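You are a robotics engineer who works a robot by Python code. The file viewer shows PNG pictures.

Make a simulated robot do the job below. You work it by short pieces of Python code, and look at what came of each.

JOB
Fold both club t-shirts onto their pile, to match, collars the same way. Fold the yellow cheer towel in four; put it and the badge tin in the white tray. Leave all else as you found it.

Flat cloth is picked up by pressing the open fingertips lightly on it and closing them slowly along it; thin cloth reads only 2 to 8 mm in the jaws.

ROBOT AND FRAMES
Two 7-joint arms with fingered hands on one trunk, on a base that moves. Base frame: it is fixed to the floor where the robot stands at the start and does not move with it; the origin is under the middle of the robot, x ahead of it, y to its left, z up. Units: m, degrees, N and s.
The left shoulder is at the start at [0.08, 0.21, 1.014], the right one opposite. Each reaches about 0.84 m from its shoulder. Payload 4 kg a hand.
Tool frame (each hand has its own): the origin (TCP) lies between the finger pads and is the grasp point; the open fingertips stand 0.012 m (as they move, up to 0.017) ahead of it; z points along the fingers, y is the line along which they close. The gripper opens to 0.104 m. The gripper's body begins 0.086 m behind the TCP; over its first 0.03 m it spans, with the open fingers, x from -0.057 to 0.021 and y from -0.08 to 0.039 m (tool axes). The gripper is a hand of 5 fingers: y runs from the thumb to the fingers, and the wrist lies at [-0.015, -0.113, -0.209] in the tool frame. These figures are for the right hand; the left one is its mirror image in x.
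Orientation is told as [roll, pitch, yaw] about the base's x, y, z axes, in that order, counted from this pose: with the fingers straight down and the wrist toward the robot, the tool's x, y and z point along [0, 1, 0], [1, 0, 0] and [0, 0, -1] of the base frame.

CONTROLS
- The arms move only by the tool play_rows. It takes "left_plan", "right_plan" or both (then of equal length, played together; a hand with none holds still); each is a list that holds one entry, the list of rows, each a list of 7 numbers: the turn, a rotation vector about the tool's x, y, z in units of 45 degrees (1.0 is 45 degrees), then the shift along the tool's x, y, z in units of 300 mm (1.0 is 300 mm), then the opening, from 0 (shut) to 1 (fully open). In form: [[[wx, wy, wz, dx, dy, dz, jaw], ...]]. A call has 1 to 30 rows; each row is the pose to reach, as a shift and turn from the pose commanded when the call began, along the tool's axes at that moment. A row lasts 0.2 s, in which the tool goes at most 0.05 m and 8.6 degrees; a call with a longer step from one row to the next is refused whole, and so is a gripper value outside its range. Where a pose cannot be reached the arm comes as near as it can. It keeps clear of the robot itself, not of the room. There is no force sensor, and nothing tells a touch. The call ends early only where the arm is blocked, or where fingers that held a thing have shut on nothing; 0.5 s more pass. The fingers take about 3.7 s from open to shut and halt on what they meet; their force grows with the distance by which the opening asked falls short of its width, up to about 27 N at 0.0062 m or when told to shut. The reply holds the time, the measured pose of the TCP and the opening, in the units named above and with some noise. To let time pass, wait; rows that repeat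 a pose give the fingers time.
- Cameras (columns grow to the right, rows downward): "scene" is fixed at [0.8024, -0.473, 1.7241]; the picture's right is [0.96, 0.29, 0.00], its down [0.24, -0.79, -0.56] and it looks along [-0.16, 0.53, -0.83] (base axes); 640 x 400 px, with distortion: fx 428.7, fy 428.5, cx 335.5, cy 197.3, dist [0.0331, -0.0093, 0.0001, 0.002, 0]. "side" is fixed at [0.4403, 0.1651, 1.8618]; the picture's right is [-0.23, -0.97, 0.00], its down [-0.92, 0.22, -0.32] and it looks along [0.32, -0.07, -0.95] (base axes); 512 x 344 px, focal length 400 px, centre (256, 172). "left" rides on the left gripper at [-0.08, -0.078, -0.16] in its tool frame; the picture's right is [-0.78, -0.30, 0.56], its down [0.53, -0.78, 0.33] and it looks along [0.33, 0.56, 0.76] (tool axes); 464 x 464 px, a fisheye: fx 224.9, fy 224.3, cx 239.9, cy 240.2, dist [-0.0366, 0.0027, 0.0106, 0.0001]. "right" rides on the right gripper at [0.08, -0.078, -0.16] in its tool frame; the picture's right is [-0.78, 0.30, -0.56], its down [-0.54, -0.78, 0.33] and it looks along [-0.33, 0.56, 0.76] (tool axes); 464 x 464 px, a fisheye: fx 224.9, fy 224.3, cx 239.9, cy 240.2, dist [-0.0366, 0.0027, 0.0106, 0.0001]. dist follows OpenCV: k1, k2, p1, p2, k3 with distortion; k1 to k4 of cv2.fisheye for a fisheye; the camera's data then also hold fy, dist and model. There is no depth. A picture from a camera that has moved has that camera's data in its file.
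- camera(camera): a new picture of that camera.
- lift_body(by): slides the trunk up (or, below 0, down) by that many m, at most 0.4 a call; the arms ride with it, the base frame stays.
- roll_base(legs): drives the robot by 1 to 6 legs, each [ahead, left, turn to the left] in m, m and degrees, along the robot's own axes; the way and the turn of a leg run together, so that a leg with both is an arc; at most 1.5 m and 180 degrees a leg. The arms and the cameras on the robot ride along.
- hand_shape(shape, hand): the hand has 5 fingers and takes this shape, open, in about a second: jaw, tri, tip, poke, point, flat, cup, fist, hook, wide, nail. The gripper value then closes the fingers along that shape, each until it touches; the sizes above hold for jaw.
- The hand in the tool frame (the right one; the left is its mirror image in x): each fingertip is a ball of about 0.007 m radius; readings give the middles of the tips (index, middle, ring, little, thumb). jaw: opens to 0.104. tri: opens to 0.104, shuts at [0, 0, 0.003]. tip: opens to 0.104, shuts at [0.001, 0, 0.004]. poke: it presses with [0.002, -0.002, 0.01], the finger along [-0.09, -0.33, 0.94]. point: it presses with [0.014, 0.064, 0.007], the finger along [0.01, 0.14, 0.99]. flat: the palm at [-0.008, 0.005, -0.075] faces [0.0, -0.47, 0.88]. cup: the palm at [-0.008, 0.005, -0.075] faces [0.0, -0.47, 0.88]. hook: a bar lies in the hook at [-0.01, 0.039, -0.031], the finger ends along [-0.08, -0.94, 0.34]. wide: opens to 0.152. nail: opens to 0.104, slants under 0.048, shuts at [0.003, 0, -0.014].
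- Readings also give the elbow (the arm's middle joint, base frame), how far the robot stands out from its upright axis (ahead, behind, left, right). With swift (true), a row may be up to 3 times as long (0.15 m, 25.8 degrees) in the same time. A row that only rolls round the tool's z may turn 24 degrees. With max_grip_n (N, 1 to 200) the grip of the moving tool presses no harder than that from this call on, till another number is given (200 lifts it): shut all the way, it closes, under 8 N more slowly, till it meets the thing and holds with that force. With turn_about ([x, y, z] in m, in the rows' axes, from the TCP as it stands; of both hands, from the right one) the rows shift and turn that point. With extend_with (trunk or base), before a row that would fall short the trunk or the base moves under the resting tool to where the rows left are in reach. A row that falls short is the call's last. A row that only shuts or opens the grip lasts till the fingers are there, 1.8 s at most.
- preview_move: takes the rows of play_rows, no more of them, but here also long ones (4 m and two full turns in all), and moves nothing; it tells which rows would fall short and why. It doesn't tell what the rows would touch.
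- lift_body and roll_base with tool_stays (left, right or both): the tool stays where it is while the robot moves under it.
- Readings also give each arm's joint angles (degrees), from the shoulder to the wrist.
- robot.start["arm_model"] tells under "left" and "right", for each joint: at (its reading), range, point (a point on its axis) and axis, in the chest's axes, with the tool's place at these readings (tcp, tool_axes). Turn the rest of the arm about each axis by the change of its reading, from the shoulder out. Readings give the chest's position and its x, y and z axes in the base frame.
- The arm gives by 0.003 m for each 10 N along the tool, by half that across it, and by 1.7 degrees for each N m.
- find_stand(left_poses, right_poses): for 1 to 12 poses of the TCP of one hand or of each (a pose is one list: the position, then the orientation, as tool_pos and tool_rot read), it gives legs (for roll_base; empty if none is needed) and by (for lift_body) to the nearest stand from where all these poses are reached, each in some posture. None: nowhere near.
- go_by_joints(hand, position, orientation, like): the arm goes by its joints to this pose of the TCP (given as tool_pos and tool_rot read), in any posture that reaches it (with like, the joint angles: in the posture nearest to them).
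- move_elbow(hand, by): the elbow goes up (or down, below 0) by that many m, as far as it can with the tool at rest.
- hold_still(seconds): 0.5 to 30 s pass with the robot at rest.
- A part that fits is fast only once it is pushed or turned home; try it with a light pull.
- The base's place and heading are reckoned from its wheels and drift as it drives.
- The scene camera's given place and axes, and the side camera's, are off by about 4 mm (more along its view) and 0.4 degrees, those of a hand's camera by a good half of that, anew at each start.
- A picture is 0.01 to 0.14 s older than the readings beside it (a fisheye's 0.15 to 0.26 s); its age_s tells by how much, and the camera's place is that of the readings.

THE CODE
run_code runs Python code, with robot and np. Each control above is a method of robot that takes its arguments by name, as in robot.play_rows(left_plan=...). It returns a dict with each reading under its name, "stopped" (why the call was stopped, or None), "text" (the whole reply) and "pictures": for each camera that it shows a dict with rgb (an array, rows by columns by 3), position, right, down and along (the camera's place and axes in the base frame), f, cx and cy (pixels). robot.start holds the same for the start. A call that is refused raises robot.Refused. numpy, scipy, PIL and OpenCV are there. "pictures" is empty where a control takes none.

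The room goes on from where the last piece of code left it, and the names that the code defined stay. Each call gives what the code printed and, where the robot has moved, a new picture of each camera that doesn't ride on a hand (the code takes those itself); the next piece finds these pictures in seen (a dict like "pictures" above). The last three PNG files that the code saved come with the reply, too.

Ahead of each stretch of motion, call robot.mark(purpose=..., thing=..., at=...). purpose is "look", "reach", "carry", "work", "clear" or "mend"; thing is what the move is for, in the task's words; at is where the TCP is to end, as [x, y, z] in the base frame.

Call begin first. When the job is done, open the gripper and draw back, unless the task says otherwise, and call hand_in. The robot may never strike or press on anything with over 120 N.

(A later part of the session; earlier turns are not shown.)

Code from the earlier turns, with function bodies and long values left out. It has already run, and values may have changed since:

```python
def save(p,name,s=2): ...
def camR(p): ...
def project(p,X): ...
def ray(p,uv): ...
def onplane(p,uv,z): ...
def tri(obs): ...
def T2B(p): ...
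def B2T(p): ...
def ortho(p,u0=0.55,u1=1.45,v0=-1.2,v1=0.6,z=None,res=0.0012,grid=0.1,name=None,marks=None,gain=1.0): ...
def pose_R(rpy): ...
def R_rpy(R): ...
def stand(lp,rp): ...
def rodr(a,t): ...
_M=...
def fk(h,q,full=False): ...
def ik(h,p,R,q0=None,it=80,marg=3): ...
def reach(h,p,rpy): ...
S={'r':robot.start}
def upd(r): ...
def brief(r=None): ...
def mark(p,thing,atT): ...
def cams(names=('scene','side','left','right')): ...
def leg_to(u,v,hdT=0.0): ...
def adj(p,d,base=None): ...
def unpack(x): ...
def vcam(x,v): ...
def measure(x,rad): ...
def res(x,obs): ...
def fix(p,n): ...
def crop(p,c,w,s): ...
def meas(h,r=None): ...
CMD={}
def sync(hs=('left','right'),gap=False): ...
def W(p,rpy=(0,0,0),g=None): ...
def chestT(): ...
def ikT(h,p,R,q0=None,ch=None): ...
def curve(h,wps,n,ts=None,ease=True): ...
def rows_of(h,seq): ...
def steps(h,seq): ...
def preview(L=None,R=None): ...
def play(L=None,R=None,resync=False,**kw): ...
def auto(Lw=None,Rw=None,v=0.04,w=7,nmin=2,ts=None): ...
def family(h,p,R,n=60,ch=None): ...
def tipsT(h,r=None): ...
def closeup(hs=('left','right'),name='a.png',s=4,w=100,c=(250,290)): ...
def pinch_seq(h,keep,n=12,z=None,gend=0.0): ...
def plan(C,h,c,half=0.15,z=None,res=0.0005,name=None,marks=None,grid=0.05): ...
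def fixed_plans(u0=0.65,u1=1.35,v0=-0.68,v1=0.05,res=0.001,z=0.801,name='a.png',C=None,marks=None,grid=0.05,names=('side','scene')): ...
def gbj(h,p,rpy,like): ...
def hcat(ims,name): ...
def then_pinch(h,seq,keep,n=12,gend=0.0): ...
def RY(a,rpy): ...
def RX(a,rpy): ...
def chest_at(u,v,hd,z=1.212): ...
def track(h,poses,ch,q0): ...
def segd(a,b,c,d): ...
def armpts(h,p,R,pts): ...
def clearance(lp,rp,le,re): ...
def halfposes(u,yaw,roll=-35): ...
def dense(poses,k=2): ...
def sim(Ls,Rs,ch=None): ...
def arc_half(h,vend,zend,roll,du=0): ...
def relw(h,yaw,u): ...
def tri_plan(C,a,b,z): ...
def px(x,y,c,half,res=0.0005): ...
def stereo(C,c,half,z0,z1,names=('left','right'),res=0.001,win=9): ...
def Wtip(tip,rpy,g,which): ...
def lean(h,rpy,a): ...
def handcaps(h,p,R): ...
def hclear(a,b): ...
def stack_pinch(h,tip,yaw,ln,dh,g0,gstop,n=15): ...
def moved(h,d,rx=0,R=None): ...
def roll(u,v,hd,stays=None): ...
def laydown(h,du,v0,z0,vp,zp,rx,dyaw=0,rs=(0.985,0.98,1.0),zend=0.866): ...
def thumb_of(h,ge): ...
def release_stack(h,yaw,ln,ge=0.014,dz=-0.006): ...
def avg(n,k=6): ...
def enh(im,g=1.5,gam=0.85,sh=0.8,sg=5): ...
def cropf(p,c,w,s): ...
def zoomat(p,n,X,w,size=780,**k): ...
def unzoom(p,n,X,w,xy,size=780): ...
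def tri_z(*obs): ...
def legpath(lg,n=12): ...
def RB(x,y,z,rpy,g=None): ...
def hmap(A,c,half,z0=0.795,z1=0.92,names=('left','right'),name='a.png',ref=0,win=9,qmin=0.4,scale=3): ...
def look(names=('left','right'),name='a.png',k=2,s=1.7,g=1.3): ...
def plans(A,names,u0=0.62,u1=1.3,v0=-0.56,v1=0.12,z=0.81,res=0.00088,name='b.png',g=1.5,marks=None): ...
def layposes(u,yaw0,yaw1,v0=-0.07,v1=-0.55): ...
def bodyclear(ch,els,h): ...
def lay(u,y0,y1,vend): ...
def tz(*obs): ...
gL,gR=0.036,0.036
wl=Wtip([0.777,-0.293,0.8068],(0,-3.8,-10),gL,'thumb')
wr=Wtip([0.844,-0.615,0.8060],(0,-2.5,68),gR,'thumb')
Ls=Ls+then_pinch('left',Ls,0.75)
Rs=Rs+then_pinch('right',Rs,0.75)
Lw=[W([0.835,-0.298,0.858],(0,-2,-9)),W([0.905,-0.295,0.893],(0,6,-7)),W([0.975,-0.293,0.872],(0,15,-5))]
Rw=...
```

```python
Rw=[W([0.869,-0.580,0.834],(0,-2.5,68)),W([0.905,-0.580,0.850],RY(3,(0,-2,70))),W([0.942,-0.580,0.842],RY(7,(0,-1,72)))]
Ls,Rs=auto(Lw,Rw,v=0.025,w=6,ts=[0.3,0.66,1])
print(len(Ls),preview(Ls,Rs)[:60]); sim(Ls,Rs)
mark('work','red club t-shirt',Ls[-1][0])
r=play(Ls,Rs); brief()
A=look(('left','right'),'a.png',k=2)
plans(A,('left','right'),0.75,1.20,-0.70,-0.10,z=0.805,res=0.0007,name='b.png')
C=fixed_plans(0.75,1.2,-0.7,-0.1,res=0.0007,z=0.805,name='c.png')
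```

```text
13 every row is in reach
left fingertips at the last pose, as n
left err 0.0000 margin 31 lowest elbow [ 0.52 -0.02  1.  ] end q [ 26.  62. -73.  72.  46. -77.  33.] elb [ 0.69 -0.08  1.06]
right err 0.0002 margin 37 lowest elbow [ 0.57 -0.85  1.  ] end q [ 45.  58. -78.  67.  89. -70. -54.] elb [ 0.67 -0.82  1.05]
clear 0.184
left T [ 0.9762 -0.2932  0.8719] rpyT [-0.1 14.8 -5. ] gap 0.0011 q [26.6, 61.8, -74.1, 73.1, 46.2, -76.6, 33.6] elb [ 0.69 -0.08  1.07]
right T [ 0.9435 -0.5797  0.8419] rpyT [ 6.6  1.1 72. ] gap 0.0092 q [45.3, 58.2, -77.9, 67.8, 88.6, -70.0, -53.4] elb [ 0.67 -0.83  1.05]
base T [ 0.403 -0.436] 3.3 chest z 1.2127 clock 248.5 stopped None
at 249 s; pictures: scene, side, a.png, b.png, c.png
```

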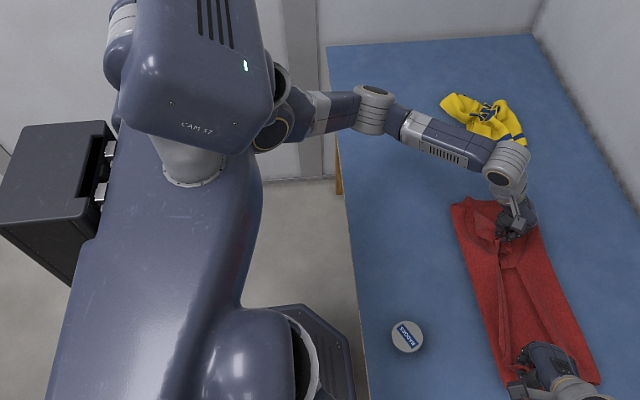

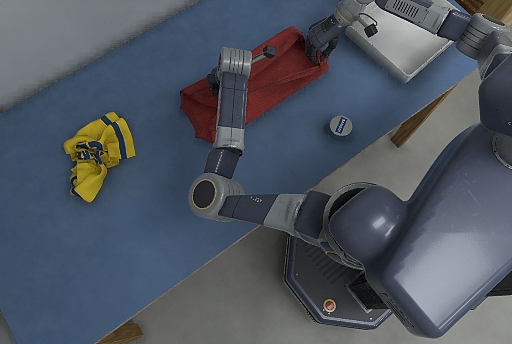

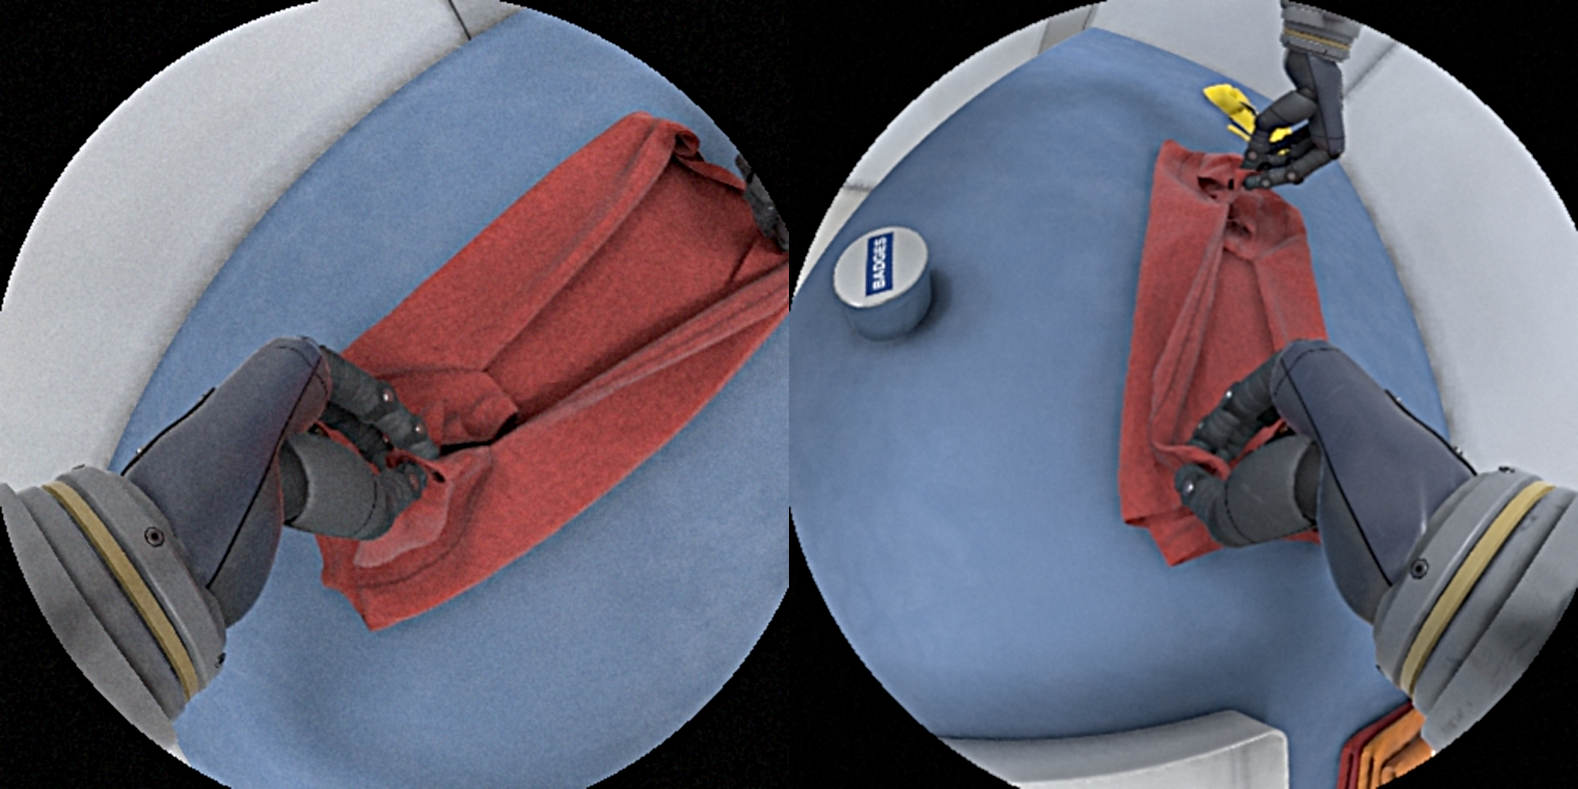

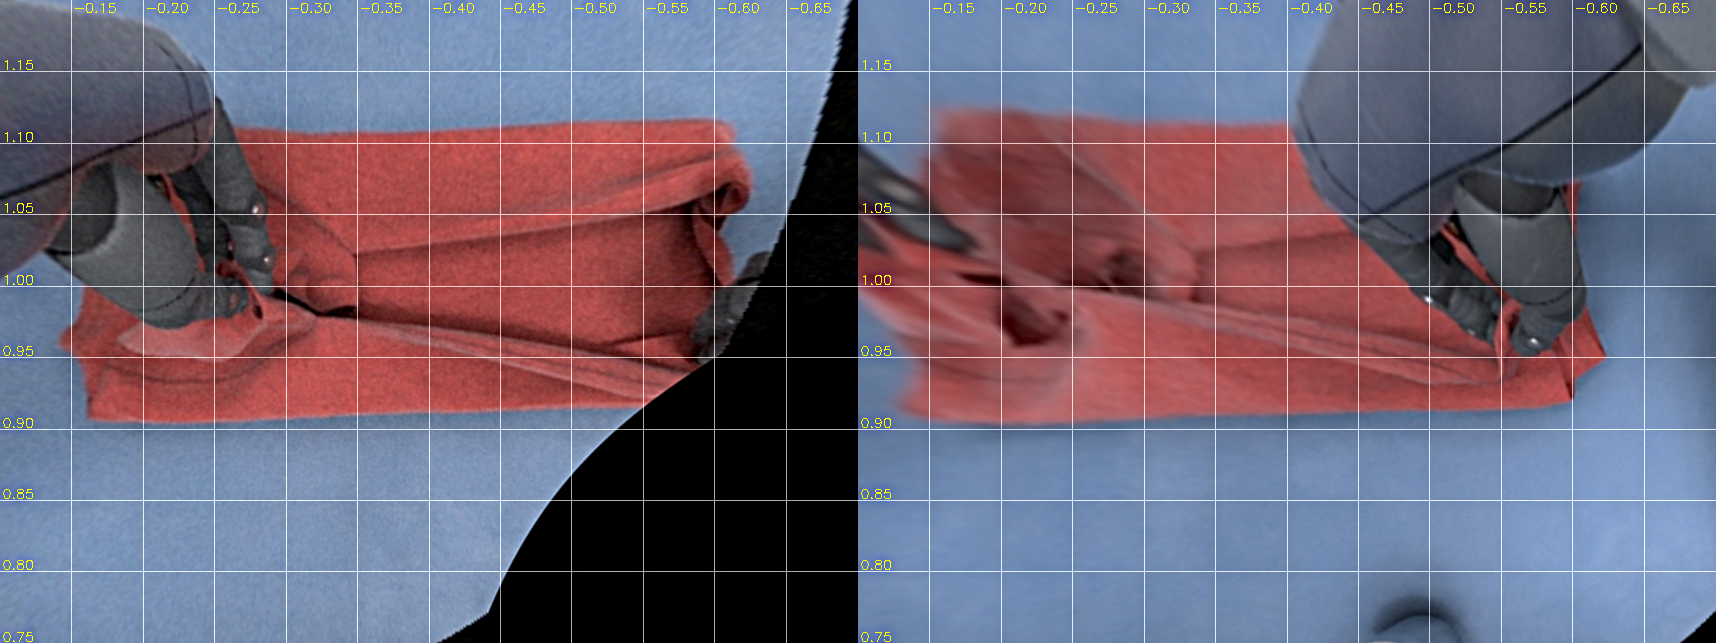

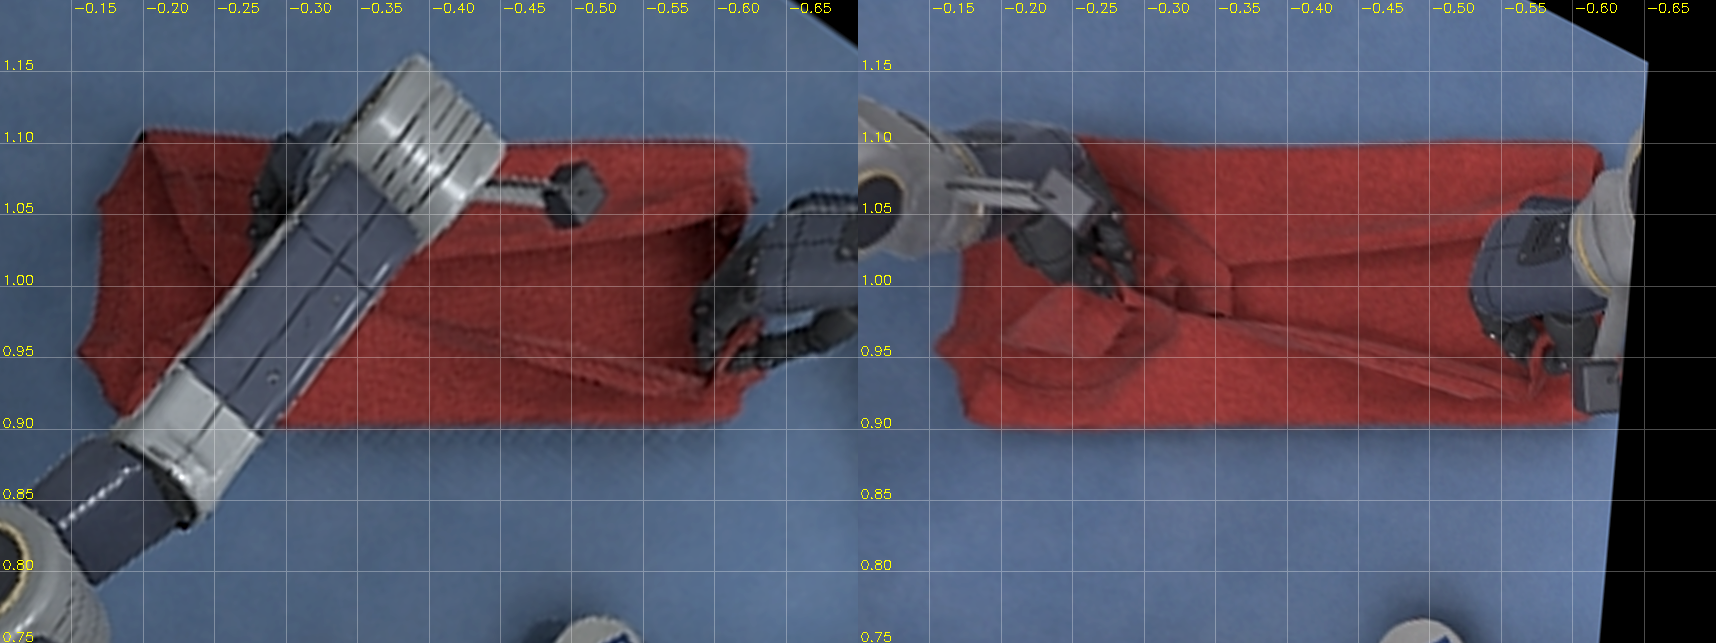

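```python
Lw=[W([1.000,-0.293,0.856],(0,19,-5)),W([1.016,-0.293,0.838],(0,22,-5))]
Rw=[W([0.958,-0.583,0.834],RY(9,(0,-1,75))),W([0.970,-0.586,0.824],RY(11,(0,0,78)))]
Ls,Rs=auto(Lw,Rw,v=0.018,w=5)
def op(seq,g,d,n=3):
    p,R,g0=seq[-1];return [(p+np.array(d)*i/n,R,g*i/n) for i in range(1,n+1)]
Ls2=op(Ls,0.03,[0.006,0,0.004],3);Rs2=op(Rs,0.034,[0.002,0,0.003],3)
print(len(Ls),preview(Ls+Ls2,Rs+Rs2)[:60])
mark('work','red club t-shirt',Ls[-1][0])
r=play(Ls,Rs)
mark('clear','red club t-shirt',[1.04,-0.28,0.93])
r=play(Ls2,Rs2)
Lw=[W([1.036,-0.293,0.872],(0,16,-8),0.034),W([1.04,-0.27,0.93],(0,6,-20),0.038)]
Rw=[W([0.982,-0.586,0.858],RY(8,(0,0,75)),0.038),W([0.97,-0.57,0.92],RY(2,(0,0,55)),0.038)]
Ls,Rs=auto(Lw,Rw,v=0.03,w=7)
r=play(Ls,Rs,resync=True);brief()
A=look(('left','right'),'a.png',k=2)
plans(A,('left','right'),0.80,1.20,-0.70,-0.10,z=0.81,res=0.0007,name='b.png')
C=fixed_plans(0.8,1.2,-0.7,-0.1,res=0.0007,z=0.81,name='c.png')
```

```text
4 every row is in reach
left fingertips at the last pose, as n
left T [ 1.041  -0.2702  0.929 ] rpyT [ -0.1   6.  -20. ] gap 0.0367 q [26.8, 68.2, -68.0, 64.8, 56.1, -68.1, 8.8] elb [ 0.71 -0.07  1.09]
right T [ 0.9716 -0.5695  0.9195] rpyT [ 1.8  1.2 55. ] gap 0.0378 q [46.8, 65.9, -77.6, 80.3, 79.9, -64.8, -24.8] elb [ 0.68 -0.85  1.09]
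base T [ 0.403 -0.436] 3.3 chest z 1.2123 clock 252.9 stopped None
at 253 s; pictures: scene, side, a.png, b.png, c.png
```

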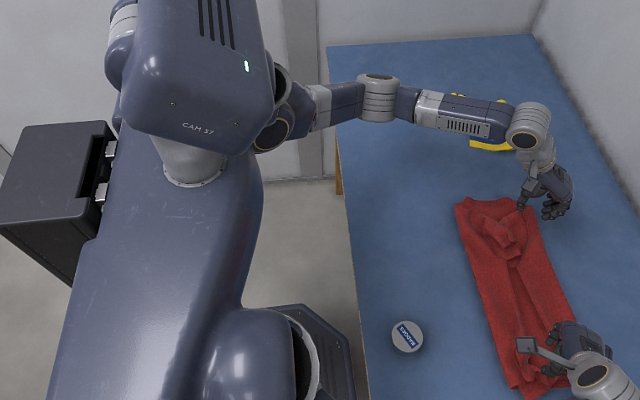

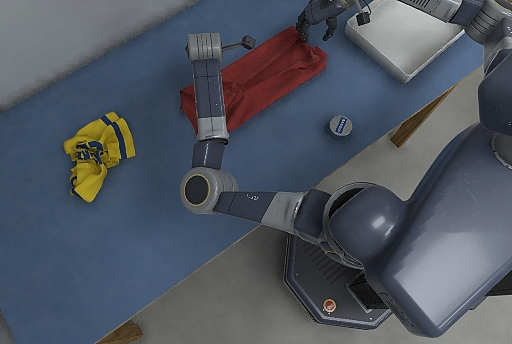

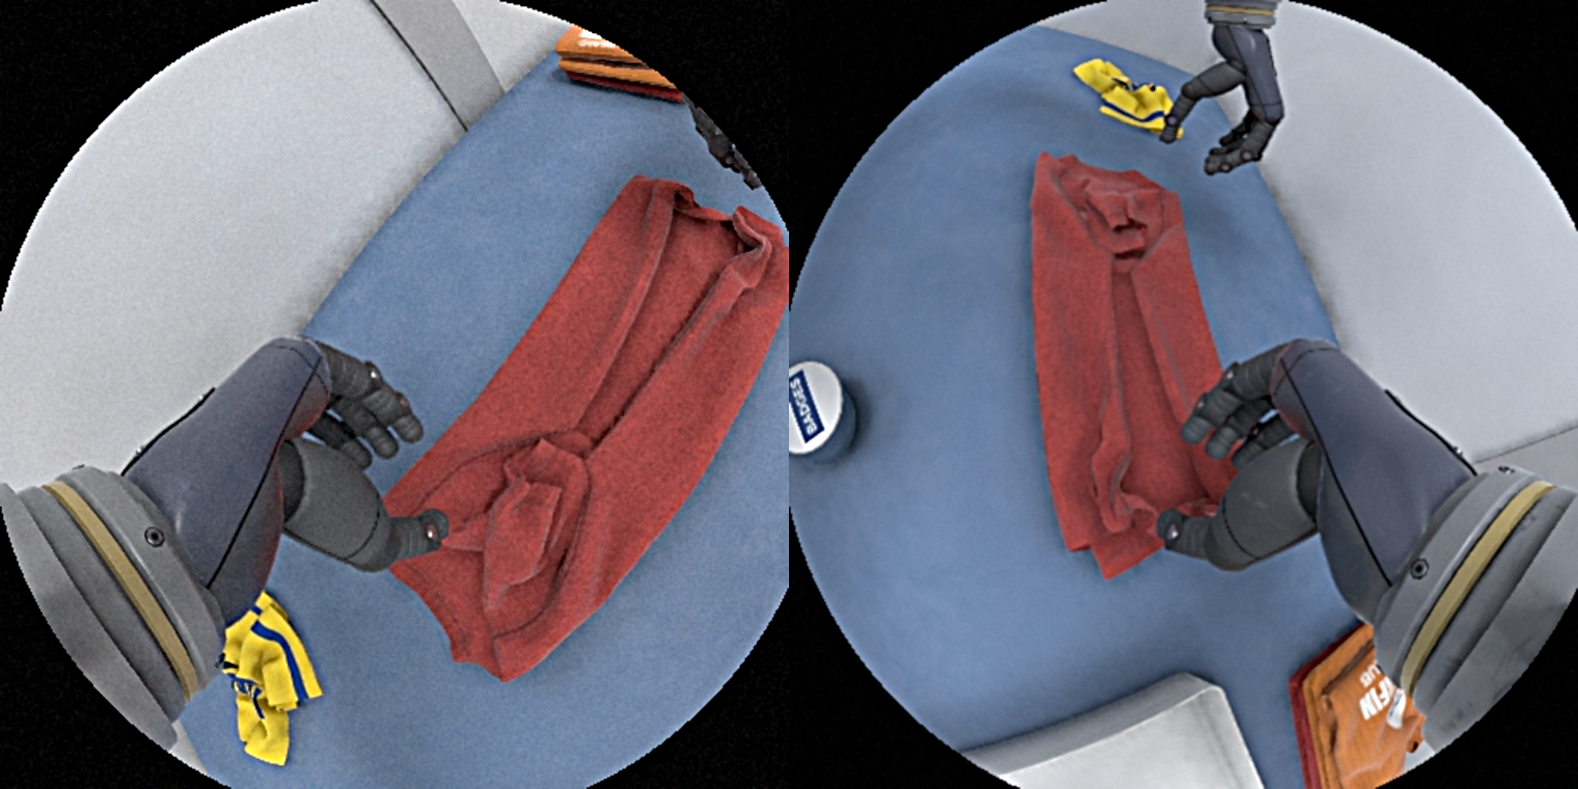

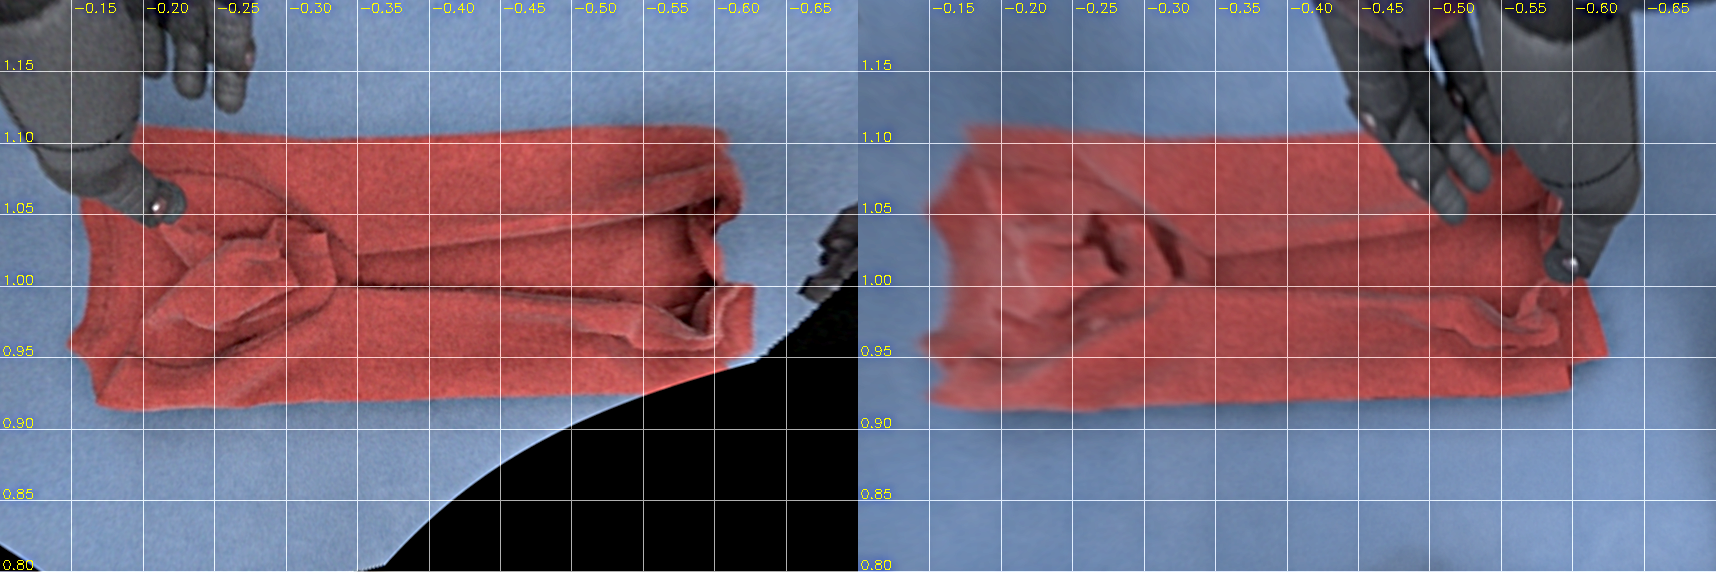

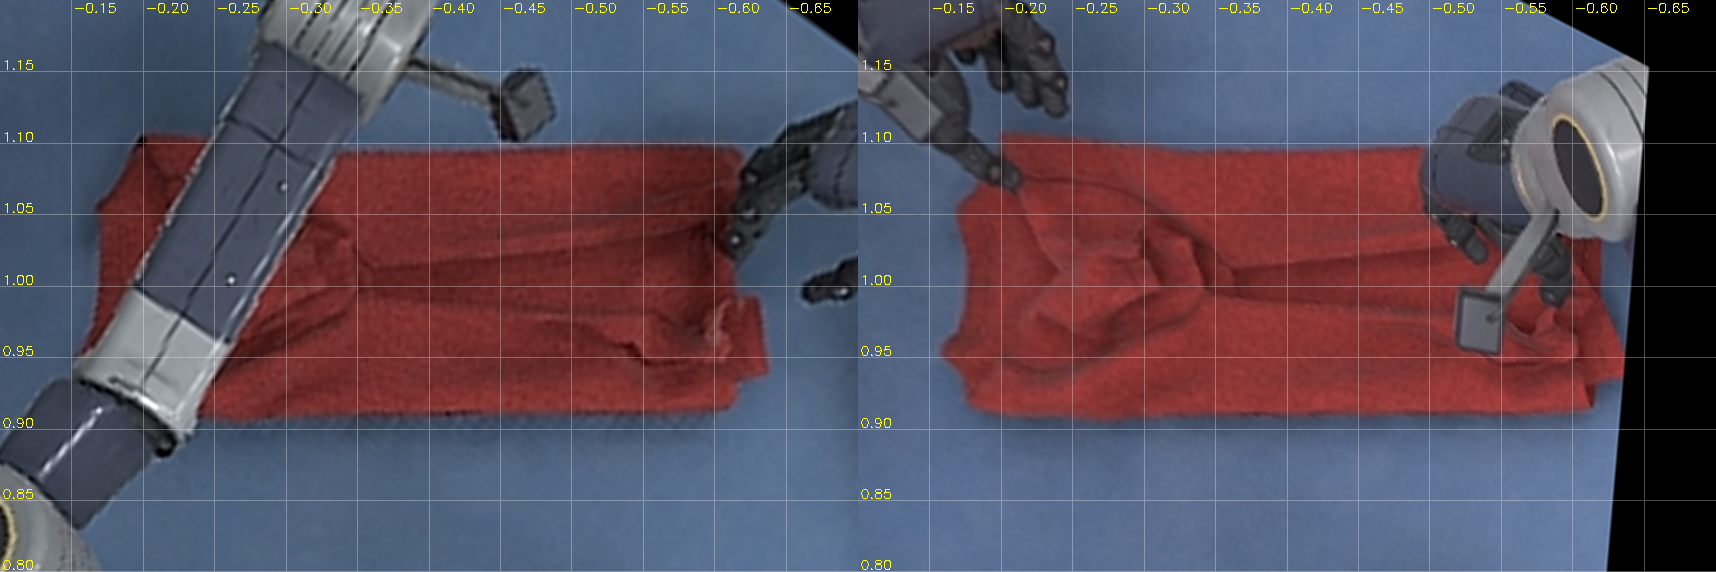

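```python
Lw=[W([1.085,-0.19,0.915],(0,-3,-55),0.038)]
Rw=[W([0.95,-0.40,0.93],(0,0,15),0.038),W([0.915,-0.235,0.91],(0,-1,-20),0.038)]
Ls,Rs=auto(Lw,Rw,v=0.045,w=8)
print(len(Ls),preview(Ls,Rs)[:200]);sim(Ls,Rs);print(min(hclear(a,b) for a,b in zip(Ls,Rs)))
```

```text
13 every row is in reach
left fingertips at the last pose, as now bent (base frame): [[1.094, 0.222, 0.913], [1.103, 0.236, 0.913], [1.112, 0.25, 0.917], [1.121, 0.262, 0.929], [1.052, 0.255, 0.911]]
rig
left err 0.0001 margin 25 lowest elbow [ 0.7  -0.06  1.09] end q [ 22.  73. -54.  27.  87. -70. -66.] elb [ 0.73 -0.09  1.11]
right err 0.0001 margin 21 lowest elbow [ 0.69 -0.84  1.09] end q [-29.  72. -74.  47.  28. -94.  96.] elb [ 0.75 -0.51  1.11]
clear -0.002
0.050779198893659436
at 253 s; pictures: scene, side
```

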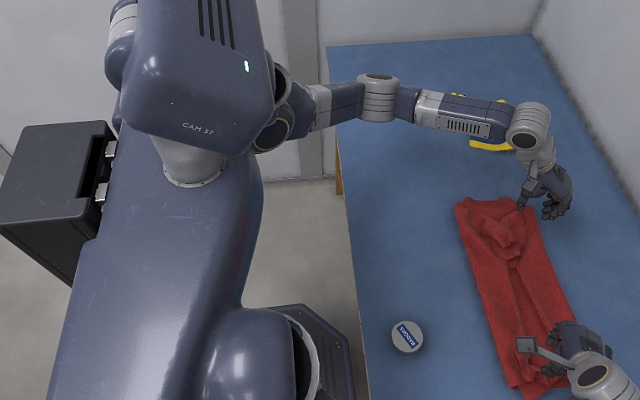

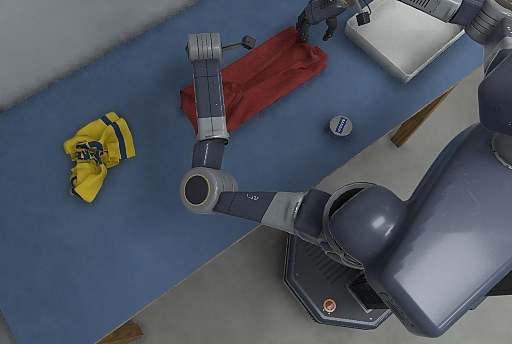

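```python
def sim_roll(Lp,Rp,ql,qr,u,v,hd,n=12):
    lp=legpath(leg_to(u,v,hd),n);out=[]
    for a in lp:
        ch=chest_at(a[0],a[1],a[2])
        ql,el,pl=ikT('left',Lp[0],Lp[1],ql,ch);qr,er,pr=ikT('right',Rp[0],Rp[1],qr,ch)
        mm=lambda h,q:min((q-_M[h]['rng'][:,0]).min(),(_M[h]['rng'][:,1]-q).min())
        out.append((a[2],round(el,4),round(er,4),round(mm('left',ql)),round(mm('right',qr)),round(clearance([Lp[:2]],[Rp[:2]],[(ql,pl)],[(qr,pr)]),3)))
    return out,ql,qr,pl[3],pr[3]
Lw=[W([1.08,-0.20,0.93],(0,-2,-45),0.038)]
Rw=[W([0.92,-0.40,0.93],(0,0,5),0.038)]
Ls,Rs=auto(Lw,Rw,v=0.045,w=8)
sim(Ls,Rs)
ch=chestT()
ql=track('left',[s[:2] for s in Ls],ch,S['r']['left_joint angles'])[2][-1][0];qr=track('right',[s[:2] for s in Rs],ch,S['r']['right_joint angles'])[2][-1][0]
print(legpath(leg_to(0.545,-0.262,-40)))
o=sim_roll(Ls[-1],Rs[-1],ql,qr,0.545,-0.262,-40)
for x in o[0]:print(x)
print(o[1:])
```

```text
left err 0.0001 margin 40 lowest elbow [ 0.7  -0.06  1.09] end q [ 27.  70. -58.  42.  80. -66. -46.] elb [ 0.71 -0.07  1.1 ]
right err 0.0002 margin 28 lowest elbow [ 0.75 -0.74  1.08] end q [ 15.  65. -81.  93.  30. -87.  70.] elb [ 0.76 -0.72  1.08]
clear 0.133
[[  0.41   -0.42    0.      0.34 ]
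 [  0.42   -0.4    -4.      0.354]
 [  0.43   -0.38   -7.      0.369]
 [  0.44   -0.37  -11.      0.386]
 [  0.45   -0.35  -15.      0.403]
 [  0.46   -0.34  -18.      0.422]
 [  0.47   -0.32  -22.      0.442]
 [  0.48   -0.31  -26.      0.463]
 [  0.5    -0.29  -29.      0.485]
 [  0.51   -0.28  -33.      0.508]
 [  0.53   -0.27  -36.      0.532]
 [  0.55   -0.26  -40.      0.556]]
(np.float64(0.0), np.float64(0.0), np.float64(0.0003), 46, 30, np.float64(0.133))
(np.float64(-4.0), np.float64(0.0), np.float64(0.0), 49, 31, np.float64(0.133))
(np.float64(-7.0), np.float64(0.0), np.float64(0.0002), 48, 31, np.float64(0.133))
(np.float64(-11.0), np.float64(0.0), np.float64(0.0), 47, 32, np.float64(0.133))
(np.float64(-15.0), np.float64(0.0), np.float64(0.0), 46, 34, np.float64(0.133))
(np.float64(-18.0), np.float64(0.0), np.float64(0.0), 42, 34, np.float64(0.133))
(np.float64(-22.0), np.float64(0.0), np.float64(0.0), 36, 36, np.float64(0.133))
(np.float64(-26.0), np.float64(0.0), np.float64(0.0), 28, 37, np.float64(0.133))
(np.float64(-29.0), np.float64(0.0), np.float64(0.0), 23, 38, np.float64(0.133))
(np.float64(-33.0), np.float64(0.0), np.float64(0.0), 15, 39, np.float64(0.133))
(np.float64(-36.0), np.float64(0.0), np.float64(0.0003), 7, 39, np.float64(0.133))
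(np.float64(-40.0), np.float64(0.0002), np.float64(0.0), 3, 40, np.float64(0.133))
(array([103.50767285,  27.42034362, -64.25010359, 118.57823007,
        47.74140283, -91.14277049, -21.37218741]), array([  5.39800918,  64.83528342, -86.00484308, 103.17985526,
        37.74433631, -75.09902575,  51.50420805]), array([ 0.79000944, -0.02392915,  0.94130281]), array([ 0.6539434 , -0.67692269,  1.08432832]))
at 253 s; pictures: none, as the robot has not moved
```

```python
print(_M['left']['rng'])
for Lp,yaw in (([1.085,-0.22,0.925],-60),([1.085,-0.25,0.925],-60),([1.085,-0.22,0.925],-68)):
    Lw=[W(Lp,(0,-2,yaw),0.038)]
    Ls,Rs=auto(Lw,Rw,v=0.045,w=8)
    sim(Ls,Rs)
    ql=track('left',[s[:2] for s in Ls],ch,S['r']['left_joint angles'])[2][-1][0];qr=track('right',[s[:2] for s in Rs],ch,S['r']['right_joint angles'])[2][-1][0]
    o=sim_roll(Ls[-1],Rs[-1],ql,qr,0.545,-0.262,-40)
    print([x[3] for x in o[0]],o[1].round(),o[3].round(2))
```

```text
[[-107.  107.]
 [ -66.  124.]
 [-147.  147.]
 [   2.  147.]
 [-164.  164.]
 [-115.  115.]
 [-172.  172.]]
left err 0.0002 margin 23 lowest elbow [ 0.71 -0.07  1.09] end q [ 19.  75. -55.  25.  88. -72. -67.] elb [ 0.74 -0.1   1.12]
right err 0.0002 margin 28 lowest elbow [ 0.75 -0.74  1.08] end q [ 15.  65. -81.  93.  30. -87.  70.] elb [ 0.76 -0.72  1.08]
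clear 0.147
[32, 44, 44, 43, 42, 41, 40, 35, 29, 22, 14, 5] [102.  39. -71. 112.  62. -84. -28.] [0.82 0.02 0.97]
left err 0.0001 margin 26 lowest elbow [ 0.71 -0.07  1.09] end q [ 17.  74. -56.  28.  86. -70. -63.] elb [ 0.74 -0.11  1.12]
right err 0.0002 margin 28 lowest elbow [ 0.75 -0.74  1.08] end q [ 15.  65. -81.  93.  30. -87.  70.] elb [ 0.76 -0.72  1.08]
clear 0.127
[34, 45, 45, 45, 44, 43, 42, 38, 33, 26, 19, 10] [ 97.  40. -73. 112.  59. -82. -23.] [0.83 0.02 0.98]
left err 0.0003 margin 9 lowest elbow [ 0.71 -0.07  1.09] end q [ 13.  79. -53.  11.  91. -77. -82.] elb [ 0.75 -0.13  1.14]
right err 0.0002 margin 28 lowest elbow [ 0.75 -0.74  1.08] end q [ 15.  65. -81.  93.  30. -87.  70.] elb [ 0.76 -0.72  1.08]
clear 0.143
[21, 37, 40, 39, 39, 38, 37, 36, 31, 24, 17, 7] [100.  40. -68. 108.  67. -87. -36.] [0.83 0.02 0.98]
at 253 s; pictures: none, as the robot has not moved
```

```python
Lw=[W([1.085,-0.235,0.925],(0,-2,-56),0.038)]
Ls,Rs=auto(Lw,Rw,v=0.045,w=8)
mark('reach','red club t-shirt',[1.085,-0.2,0.812])
r=play(Ls,Rs,resync=True)
r=roll(0.545,-0.255,-40,stays='both');print(r['stopped']);brief()
A=look(('left','right'),'a.png',k=3)
plans(A,('left','right'),0.85,1.17,-0.68,-0.08,z=0.808,res=0.0007,name='b.png')
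```

```text
None
left T [ 1.09   -0.2299  0.9249] rpyT [ -0.1  -1.9 -55.8] gap 0.0367 q [101.3, 38.6, -73.2, 113.7, 58.1, -82.6, -21.4] elb [0.82 0.02 0.98]
right T [ 0.9254 -0.396   0.929 ] rpyT [-0.1  0.1  5.2] gap 0.0378 q [5.0, 64.0, -85.4, 103.2, 36.9, -75.9, 51.0] elb [ 0.66 -0.67  1.08]
base T [ 0.553 -0.255] -39.8 chest z 1.2127 clock 261.7 stopped None
at 262 s; pictures: scene, side, a.png, b.png
```

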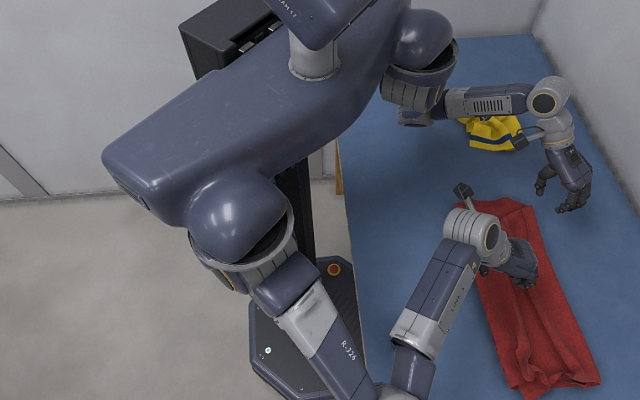

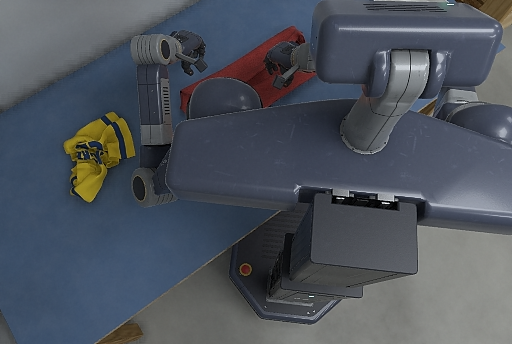

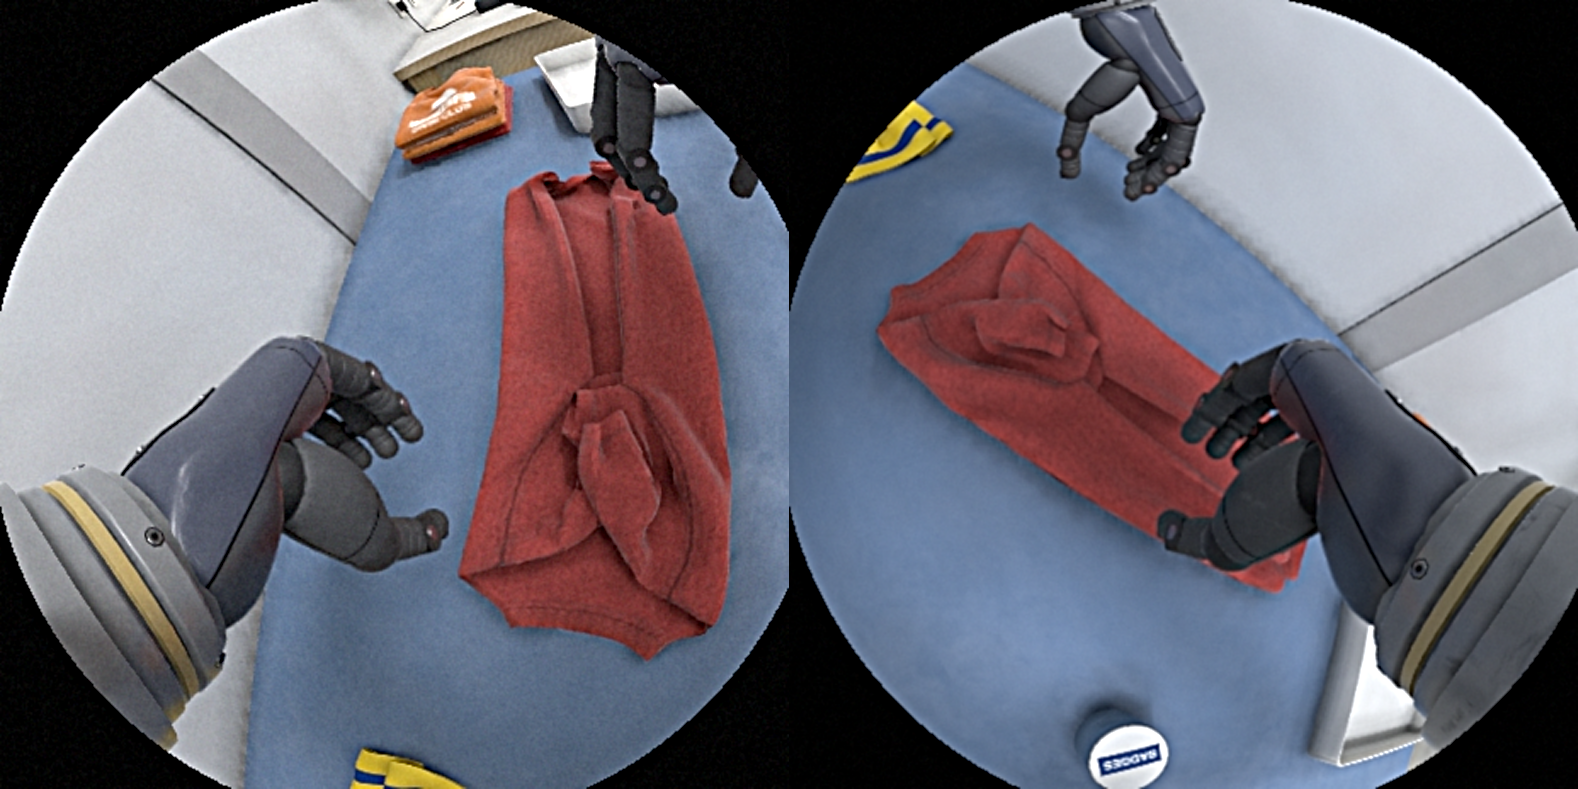

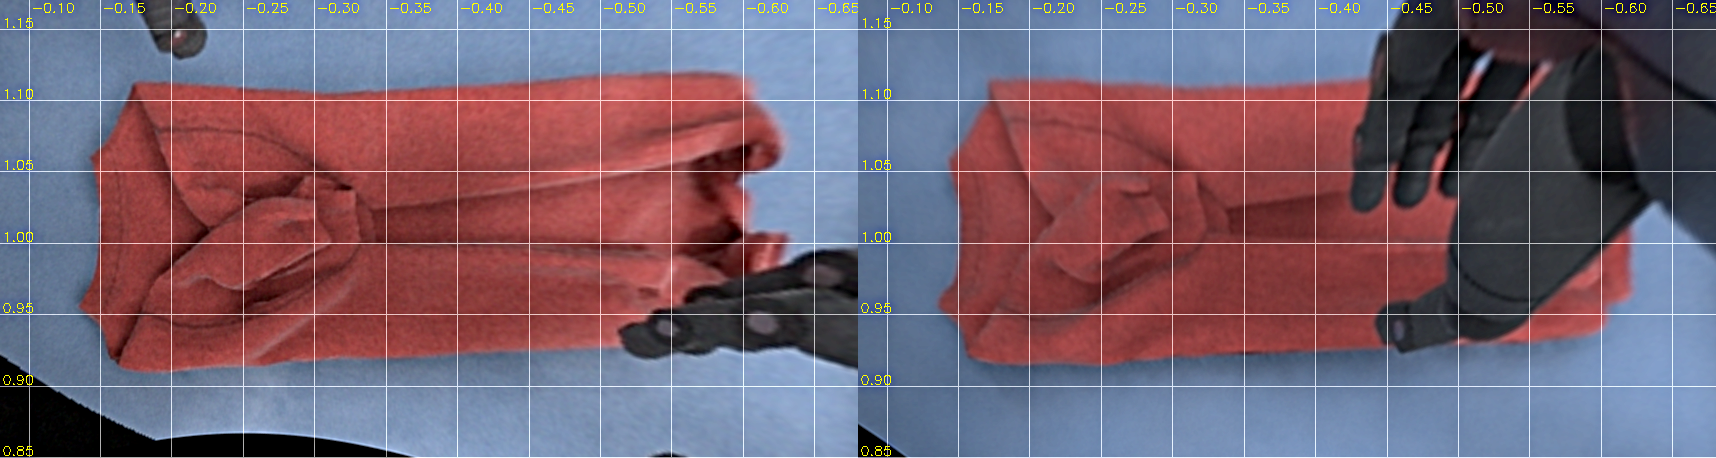

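```python
gg=0.034
def halfplan(yl,yr,tl,tr,rollx=40,vl=-0.535,vr=-0.53):
    wl=Wtip([*tl,0.8068],(0,-3.3,yl),gg,'thumb'); wr=Wtip([*tr,0.8062],(0,-3.3,yr),gg,'thumb')
    Lw=[W(wl[0]+[0,0,0.035],wl[1],gg),wl]; Rw=[W(wr[0]+[0,-0.01,0.04],wr[1],gg),wr]
    Ls,Rs=auto(Lw,Rw,v=0.035,w=7,ts=[0.75,1])
    Ls=Ls+then_pinch('left',Ls,0.75); Rs=Rs+then_pinch('right',Rs,0.75)
    old=dict(CMD);CMD['left']=Ls[-1];CMD['right']=Rs[-1]
    L2,R2=auto(arc_half('left',vl,0.848,rollx),arc_half('right',vr,0.848,rollx),v=0.035,w=6)
    CMD.update(old);return Ls,Rs,L2,R2
for yl in (-78,-100,-115):
    Ls,Rs,L2,R2=halfplan(yl,-42,(1.105,-0.158),(0.910,-0.151))
    print(yl,len(Ls),len(L2));sim(Ls+L2,Rs+R2);print(min(hclear(a,b) for a,b in zip(Ls+L2,Rs+R2)))
hcat([enh(plan(A,h,(1.015,-0.20),half=0.12,z=0.804,res=0.0003,grid=0.02),g=1.5) for h in ('left','right')],'a.png')
```

```text
-78 26 17
left err 0.0002 margin 3 lowest elbow [0.82 0.02 0.97] end q [  5.  72. -75.  33.  60. -80. -14.] elb [ 1.   -0.29  1.11]
right err 0.0002 margin 6 lowest elbow [ 0.54 -0.64  0.97] end q [ 25.  39. -67.  86.  43. -72.  56.] elb [ 0.54 -0.64  0.97]
clear -0.024
0.052131476253844275
-100 26 17
left err 0.0003 margin 5 lowest elbow [0.82 0.03 0.98] end q [ -1.  75. -75.  15.  77. -83. -43.] elb [ 0.98 -0.32  1.13]
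right err 0.0002 margin 6 lowest elbow [ 0.54 -0.64  0.97] end q [ 25.  39. -67.  86.  43. -72.  56.] elb [ 0.54 -0.64  0.97]
clear -0.016
0.06058467950585961
-115 28 17
left err 0.0119 margin 3 lowest elbow [0.82 0.03 0.98] end q [ -5.  76. -76.   5.  85. -88. -61.] elb [ 0.97 -0.33  1.14]
right err 0.0002 margin 6 lowest elbow [ 0.54 -0.64  0.98] end q [ 25.  39. -67.  86.  43. -72.  57.] elb [ 0.54 -0.64  0.98]
clear -0.012
0.07958486539146367
at 262 s; pictures: a.png
```

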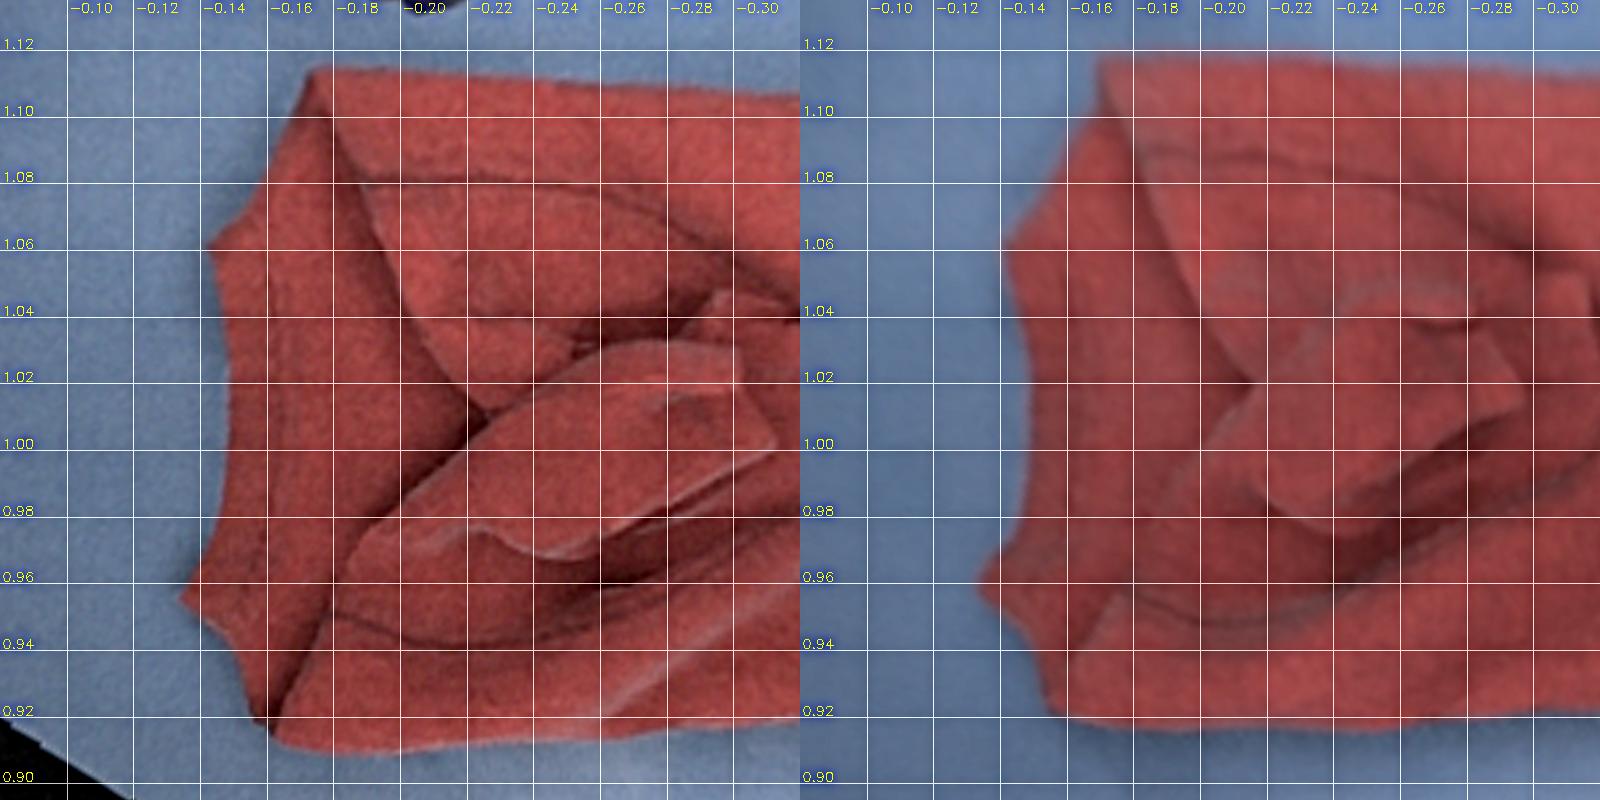

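```python
def worst(Ls,Rs,ch=None):
    ch=ch or chestT()
    le=track('left',[s[:2] for s in Ls],ch,S['r']['left_joint angles'])[2];re=track('right',[s[:2] for s in Rs],ch,S['r']['right_joint angles'])[2]
    out=[]
    for k,(a,b,l,r_) in enumerate(zip(Ls,Rs,le,re)):
        m=(9,)
        for i,x in enumerate(armpts('left',a[0],a[1],l[1])):
            for j,y in enumerate(armpts('right',b[0],b[1],r_[1])):
                d=segd(x[0],x[1],y[0],y[1])-x[2]-y[2]
                if d<m[0]:m=(round(float(d),3),i,j)
        out.append((k,)+m)
    return out
for yl,yr in ((-98,-42),(-98,-30)):
    Ls,Rs,L2,R2=halfplan(yl,yr,(1.103,-0.159),(0.910,-0.151))
    print(worst(Ls+L2,Rs+R2)[::3]);print(preview(Ls,Rs)[:300])
```

```text
[(0, 0.12, 3, 3), (3, 0.078, 0, 1), (6, 0.008, 0, 2), (9, -0.016, 0, 2), (12, -0.007, 0, 1), (15, -0.006, 0, 1), (18, -0.005, 1, 3), (21, -0.004, 1, 3), (24, -0.004, 1, 3), (27, 0.007, 0, 2), (30, 0.036, 0, 2), (33, 0.06, 3, 3), (36, 0.059, 3, 3), (39, 0.059, 3, 3), (42, 0.058, 3, 3)]
every row is in reach
left fingertips at the last pose, as now bent (base frame): [[1.089, 0.213, 0.809], [1.105, 0.217, 0.809], [1.122, 0.222, 0.813], [1.136, 0.224, 0.825], [1.081, 0.266, 0.807]]
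right fingertips at the last pose, as now bent (base frame): [[0.959, 0.193, 0.808], [0.953, 0.177, 0.
[(0, 0.12, 3, 3), (3, 0.079, 0, 3), (6, 0.016, 0, 1), (9, -0.002, 0, 1), (12, 0.003, 1, 3), (15, 0.002, 1, 3), (18, 0.0, 1, 3), (21, -0.001, 1, 3), (24, -0.001, 1, 3), (27, 0.018, 0, 1), (30, 0.048, 0, 2), (33, 0.079, 3, 3), (36, 0.078, 3, 3), (39, 0.077, 3, 3), (42, 0.077, 3, 3)]
every row is in reach
left fingertips at the last pose, as now bent (base frame): [[1.089, 0.213, 0.809], [1.105, 0.217, 0.809], [1.122, 0.222, 0.813], [1.136, 0.224, 0.825], [1.081, 0.266, 0.807]]
right fingertips at the last pose, as now bent (base frame): [[0.961, 0.206, 0.808], [0.958, 0.189, 0.
at 262 s; pictures: scene, side
```

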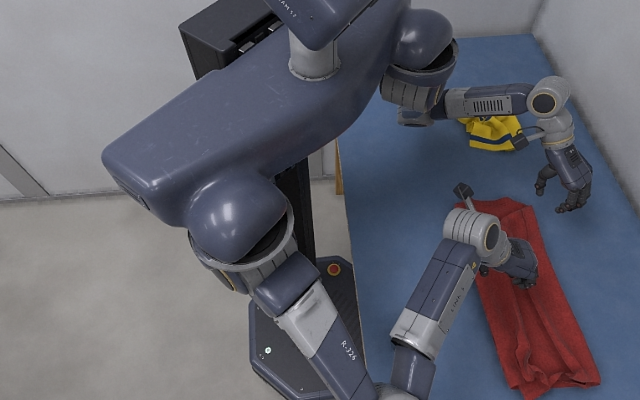

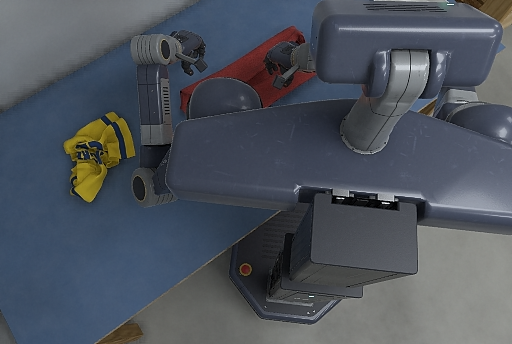

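```python
Ls,Rs,L2,R2=halfplan(-98,-36,(1.103,-0.159),(0.910,-0.151))
re_=track('right',[s[:2] for s in Rs],chestT(),S['r']['right_joint angles'])[2][-1]
print(re_[0].round(),re_[1][3].round(2))
for q,e in family('left',Ls[-1][0],Ls[-1][1],n=50):
    if abs(q[3]-100)<40 and q[2]<0:
        pts=ikT('left',Ls[-1][0],Ls[-1][1],q)[2]
        print(q.round(),e.round(2),round(clearance([Ls[-1][:2]],[Rs[-1][:2]],[(q,pts)],[re_]),3))
print('now')
for q,e in family('left',CMD['left'][0],CMD['left'][1],n=40):
    if q[2]<0: print(q.round(),e.round(2))
```

```text
[-61.  60. -75.  47.  19. -90. 107.] [ 0.73 -0.39  1.06]
[  51.   23.   -1.   80.   41. -112.  -96.] [ 0.85 -0.13  0.93] -0.073
[  65.   24.  -20.   81.   49. -108.  -91.] [ 0.84 -0.09  0.93] -0.082
[  68.   24.  -25.   81.   51. -107.  -91.] [ 0.84 -0.09  0.93] -0.08
[  72.   25.  -31.   80. -126.  105.   91.] [ 0.84 -0.08  0.93] -0.075
[  76.   95. -144.   80.   -4.   40.   61.] [0.99 0.04 1.25] 0.072
[  77.   94. -142.   80.   -8.   40.   64.] [0.98 0.05 1.25] 0.072
[  78.   27.  -40.   81.   58. -103.  -88.] [ 0.84 -0.06  0.94] -0.064
[ 85.  30. -51.  80.  64. -99. -85.] [ 0.84 -0.03  0.95] -0.057
[  85.   30.  -52.   80. -116.   98.   95.] [ 0.84 -0.03  0.95] -0.056
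[  89.   80. -121.   81.  133.  -49.  -93.] [0.93 0.09 1.17] 0.072
[  90.   79. -119.   81.  131.  -50.  -92.] [0.93 0.09 1.16] 0.072
[  90.   78. -118.   81.  129.  -51.  -91.] [0.93 0.1  1.16] 0.072
[ 97.  49. -84.  80. -92.  79. 100.] [0.86 0.05 1.01] 0.02
[ 97.  54. -90.  80. -86.  74.  99.] [0.87 0.07 1.03] 0.037
now
[  47.   17.   -3.  114.   35. -106.  -43.] [ 0.82 -0.14  0.92]
[  50.   17.   -7.  114. -144.  105.  138.] [ 0.82 -0.13  0.92]
[  73.   20.  -34.  114.   42. -100.  -36.] [ 0.82 -0.09  0.92]
[  78.  121. -141.  114.   66.    5.   40.] [0.94 0.02 1.38]
[  79.  120. -140.  114.   57.    4.   48.] [0.94 0.02 1.38]
[  81.  119. -137.  114. -161.   -2.  -96.] [0.94 0.03 1.37]
[  82.  118. -135.  114.  160.   -2.  -57.] [0.94 0.04 1.36]
[ 85.  24. -48. 114.  47. -96. -31.] [ 0.82 -0.06  0.93]
[  91.   27.  -57.  114. -130.   93.  151.] [ 0.82 -0.03  0.94]
[  92.   28.  -59.  114. -129.   92.  152.] [ 0.82 -0.03  0.94]
[ 93.  29. -60. 114.  51. -91. -27.] [ 0.82 -0.02  0.94]
[ 94.  30. -61. 114.  52. -90. -27.] [ 0.82 -0.02  0.95]
[ 103.   44.  -78.  114. -119.   78.  162.] [0.83 0.05 0.99]
at 262 s; pictures: none, as the robot has not moved
```

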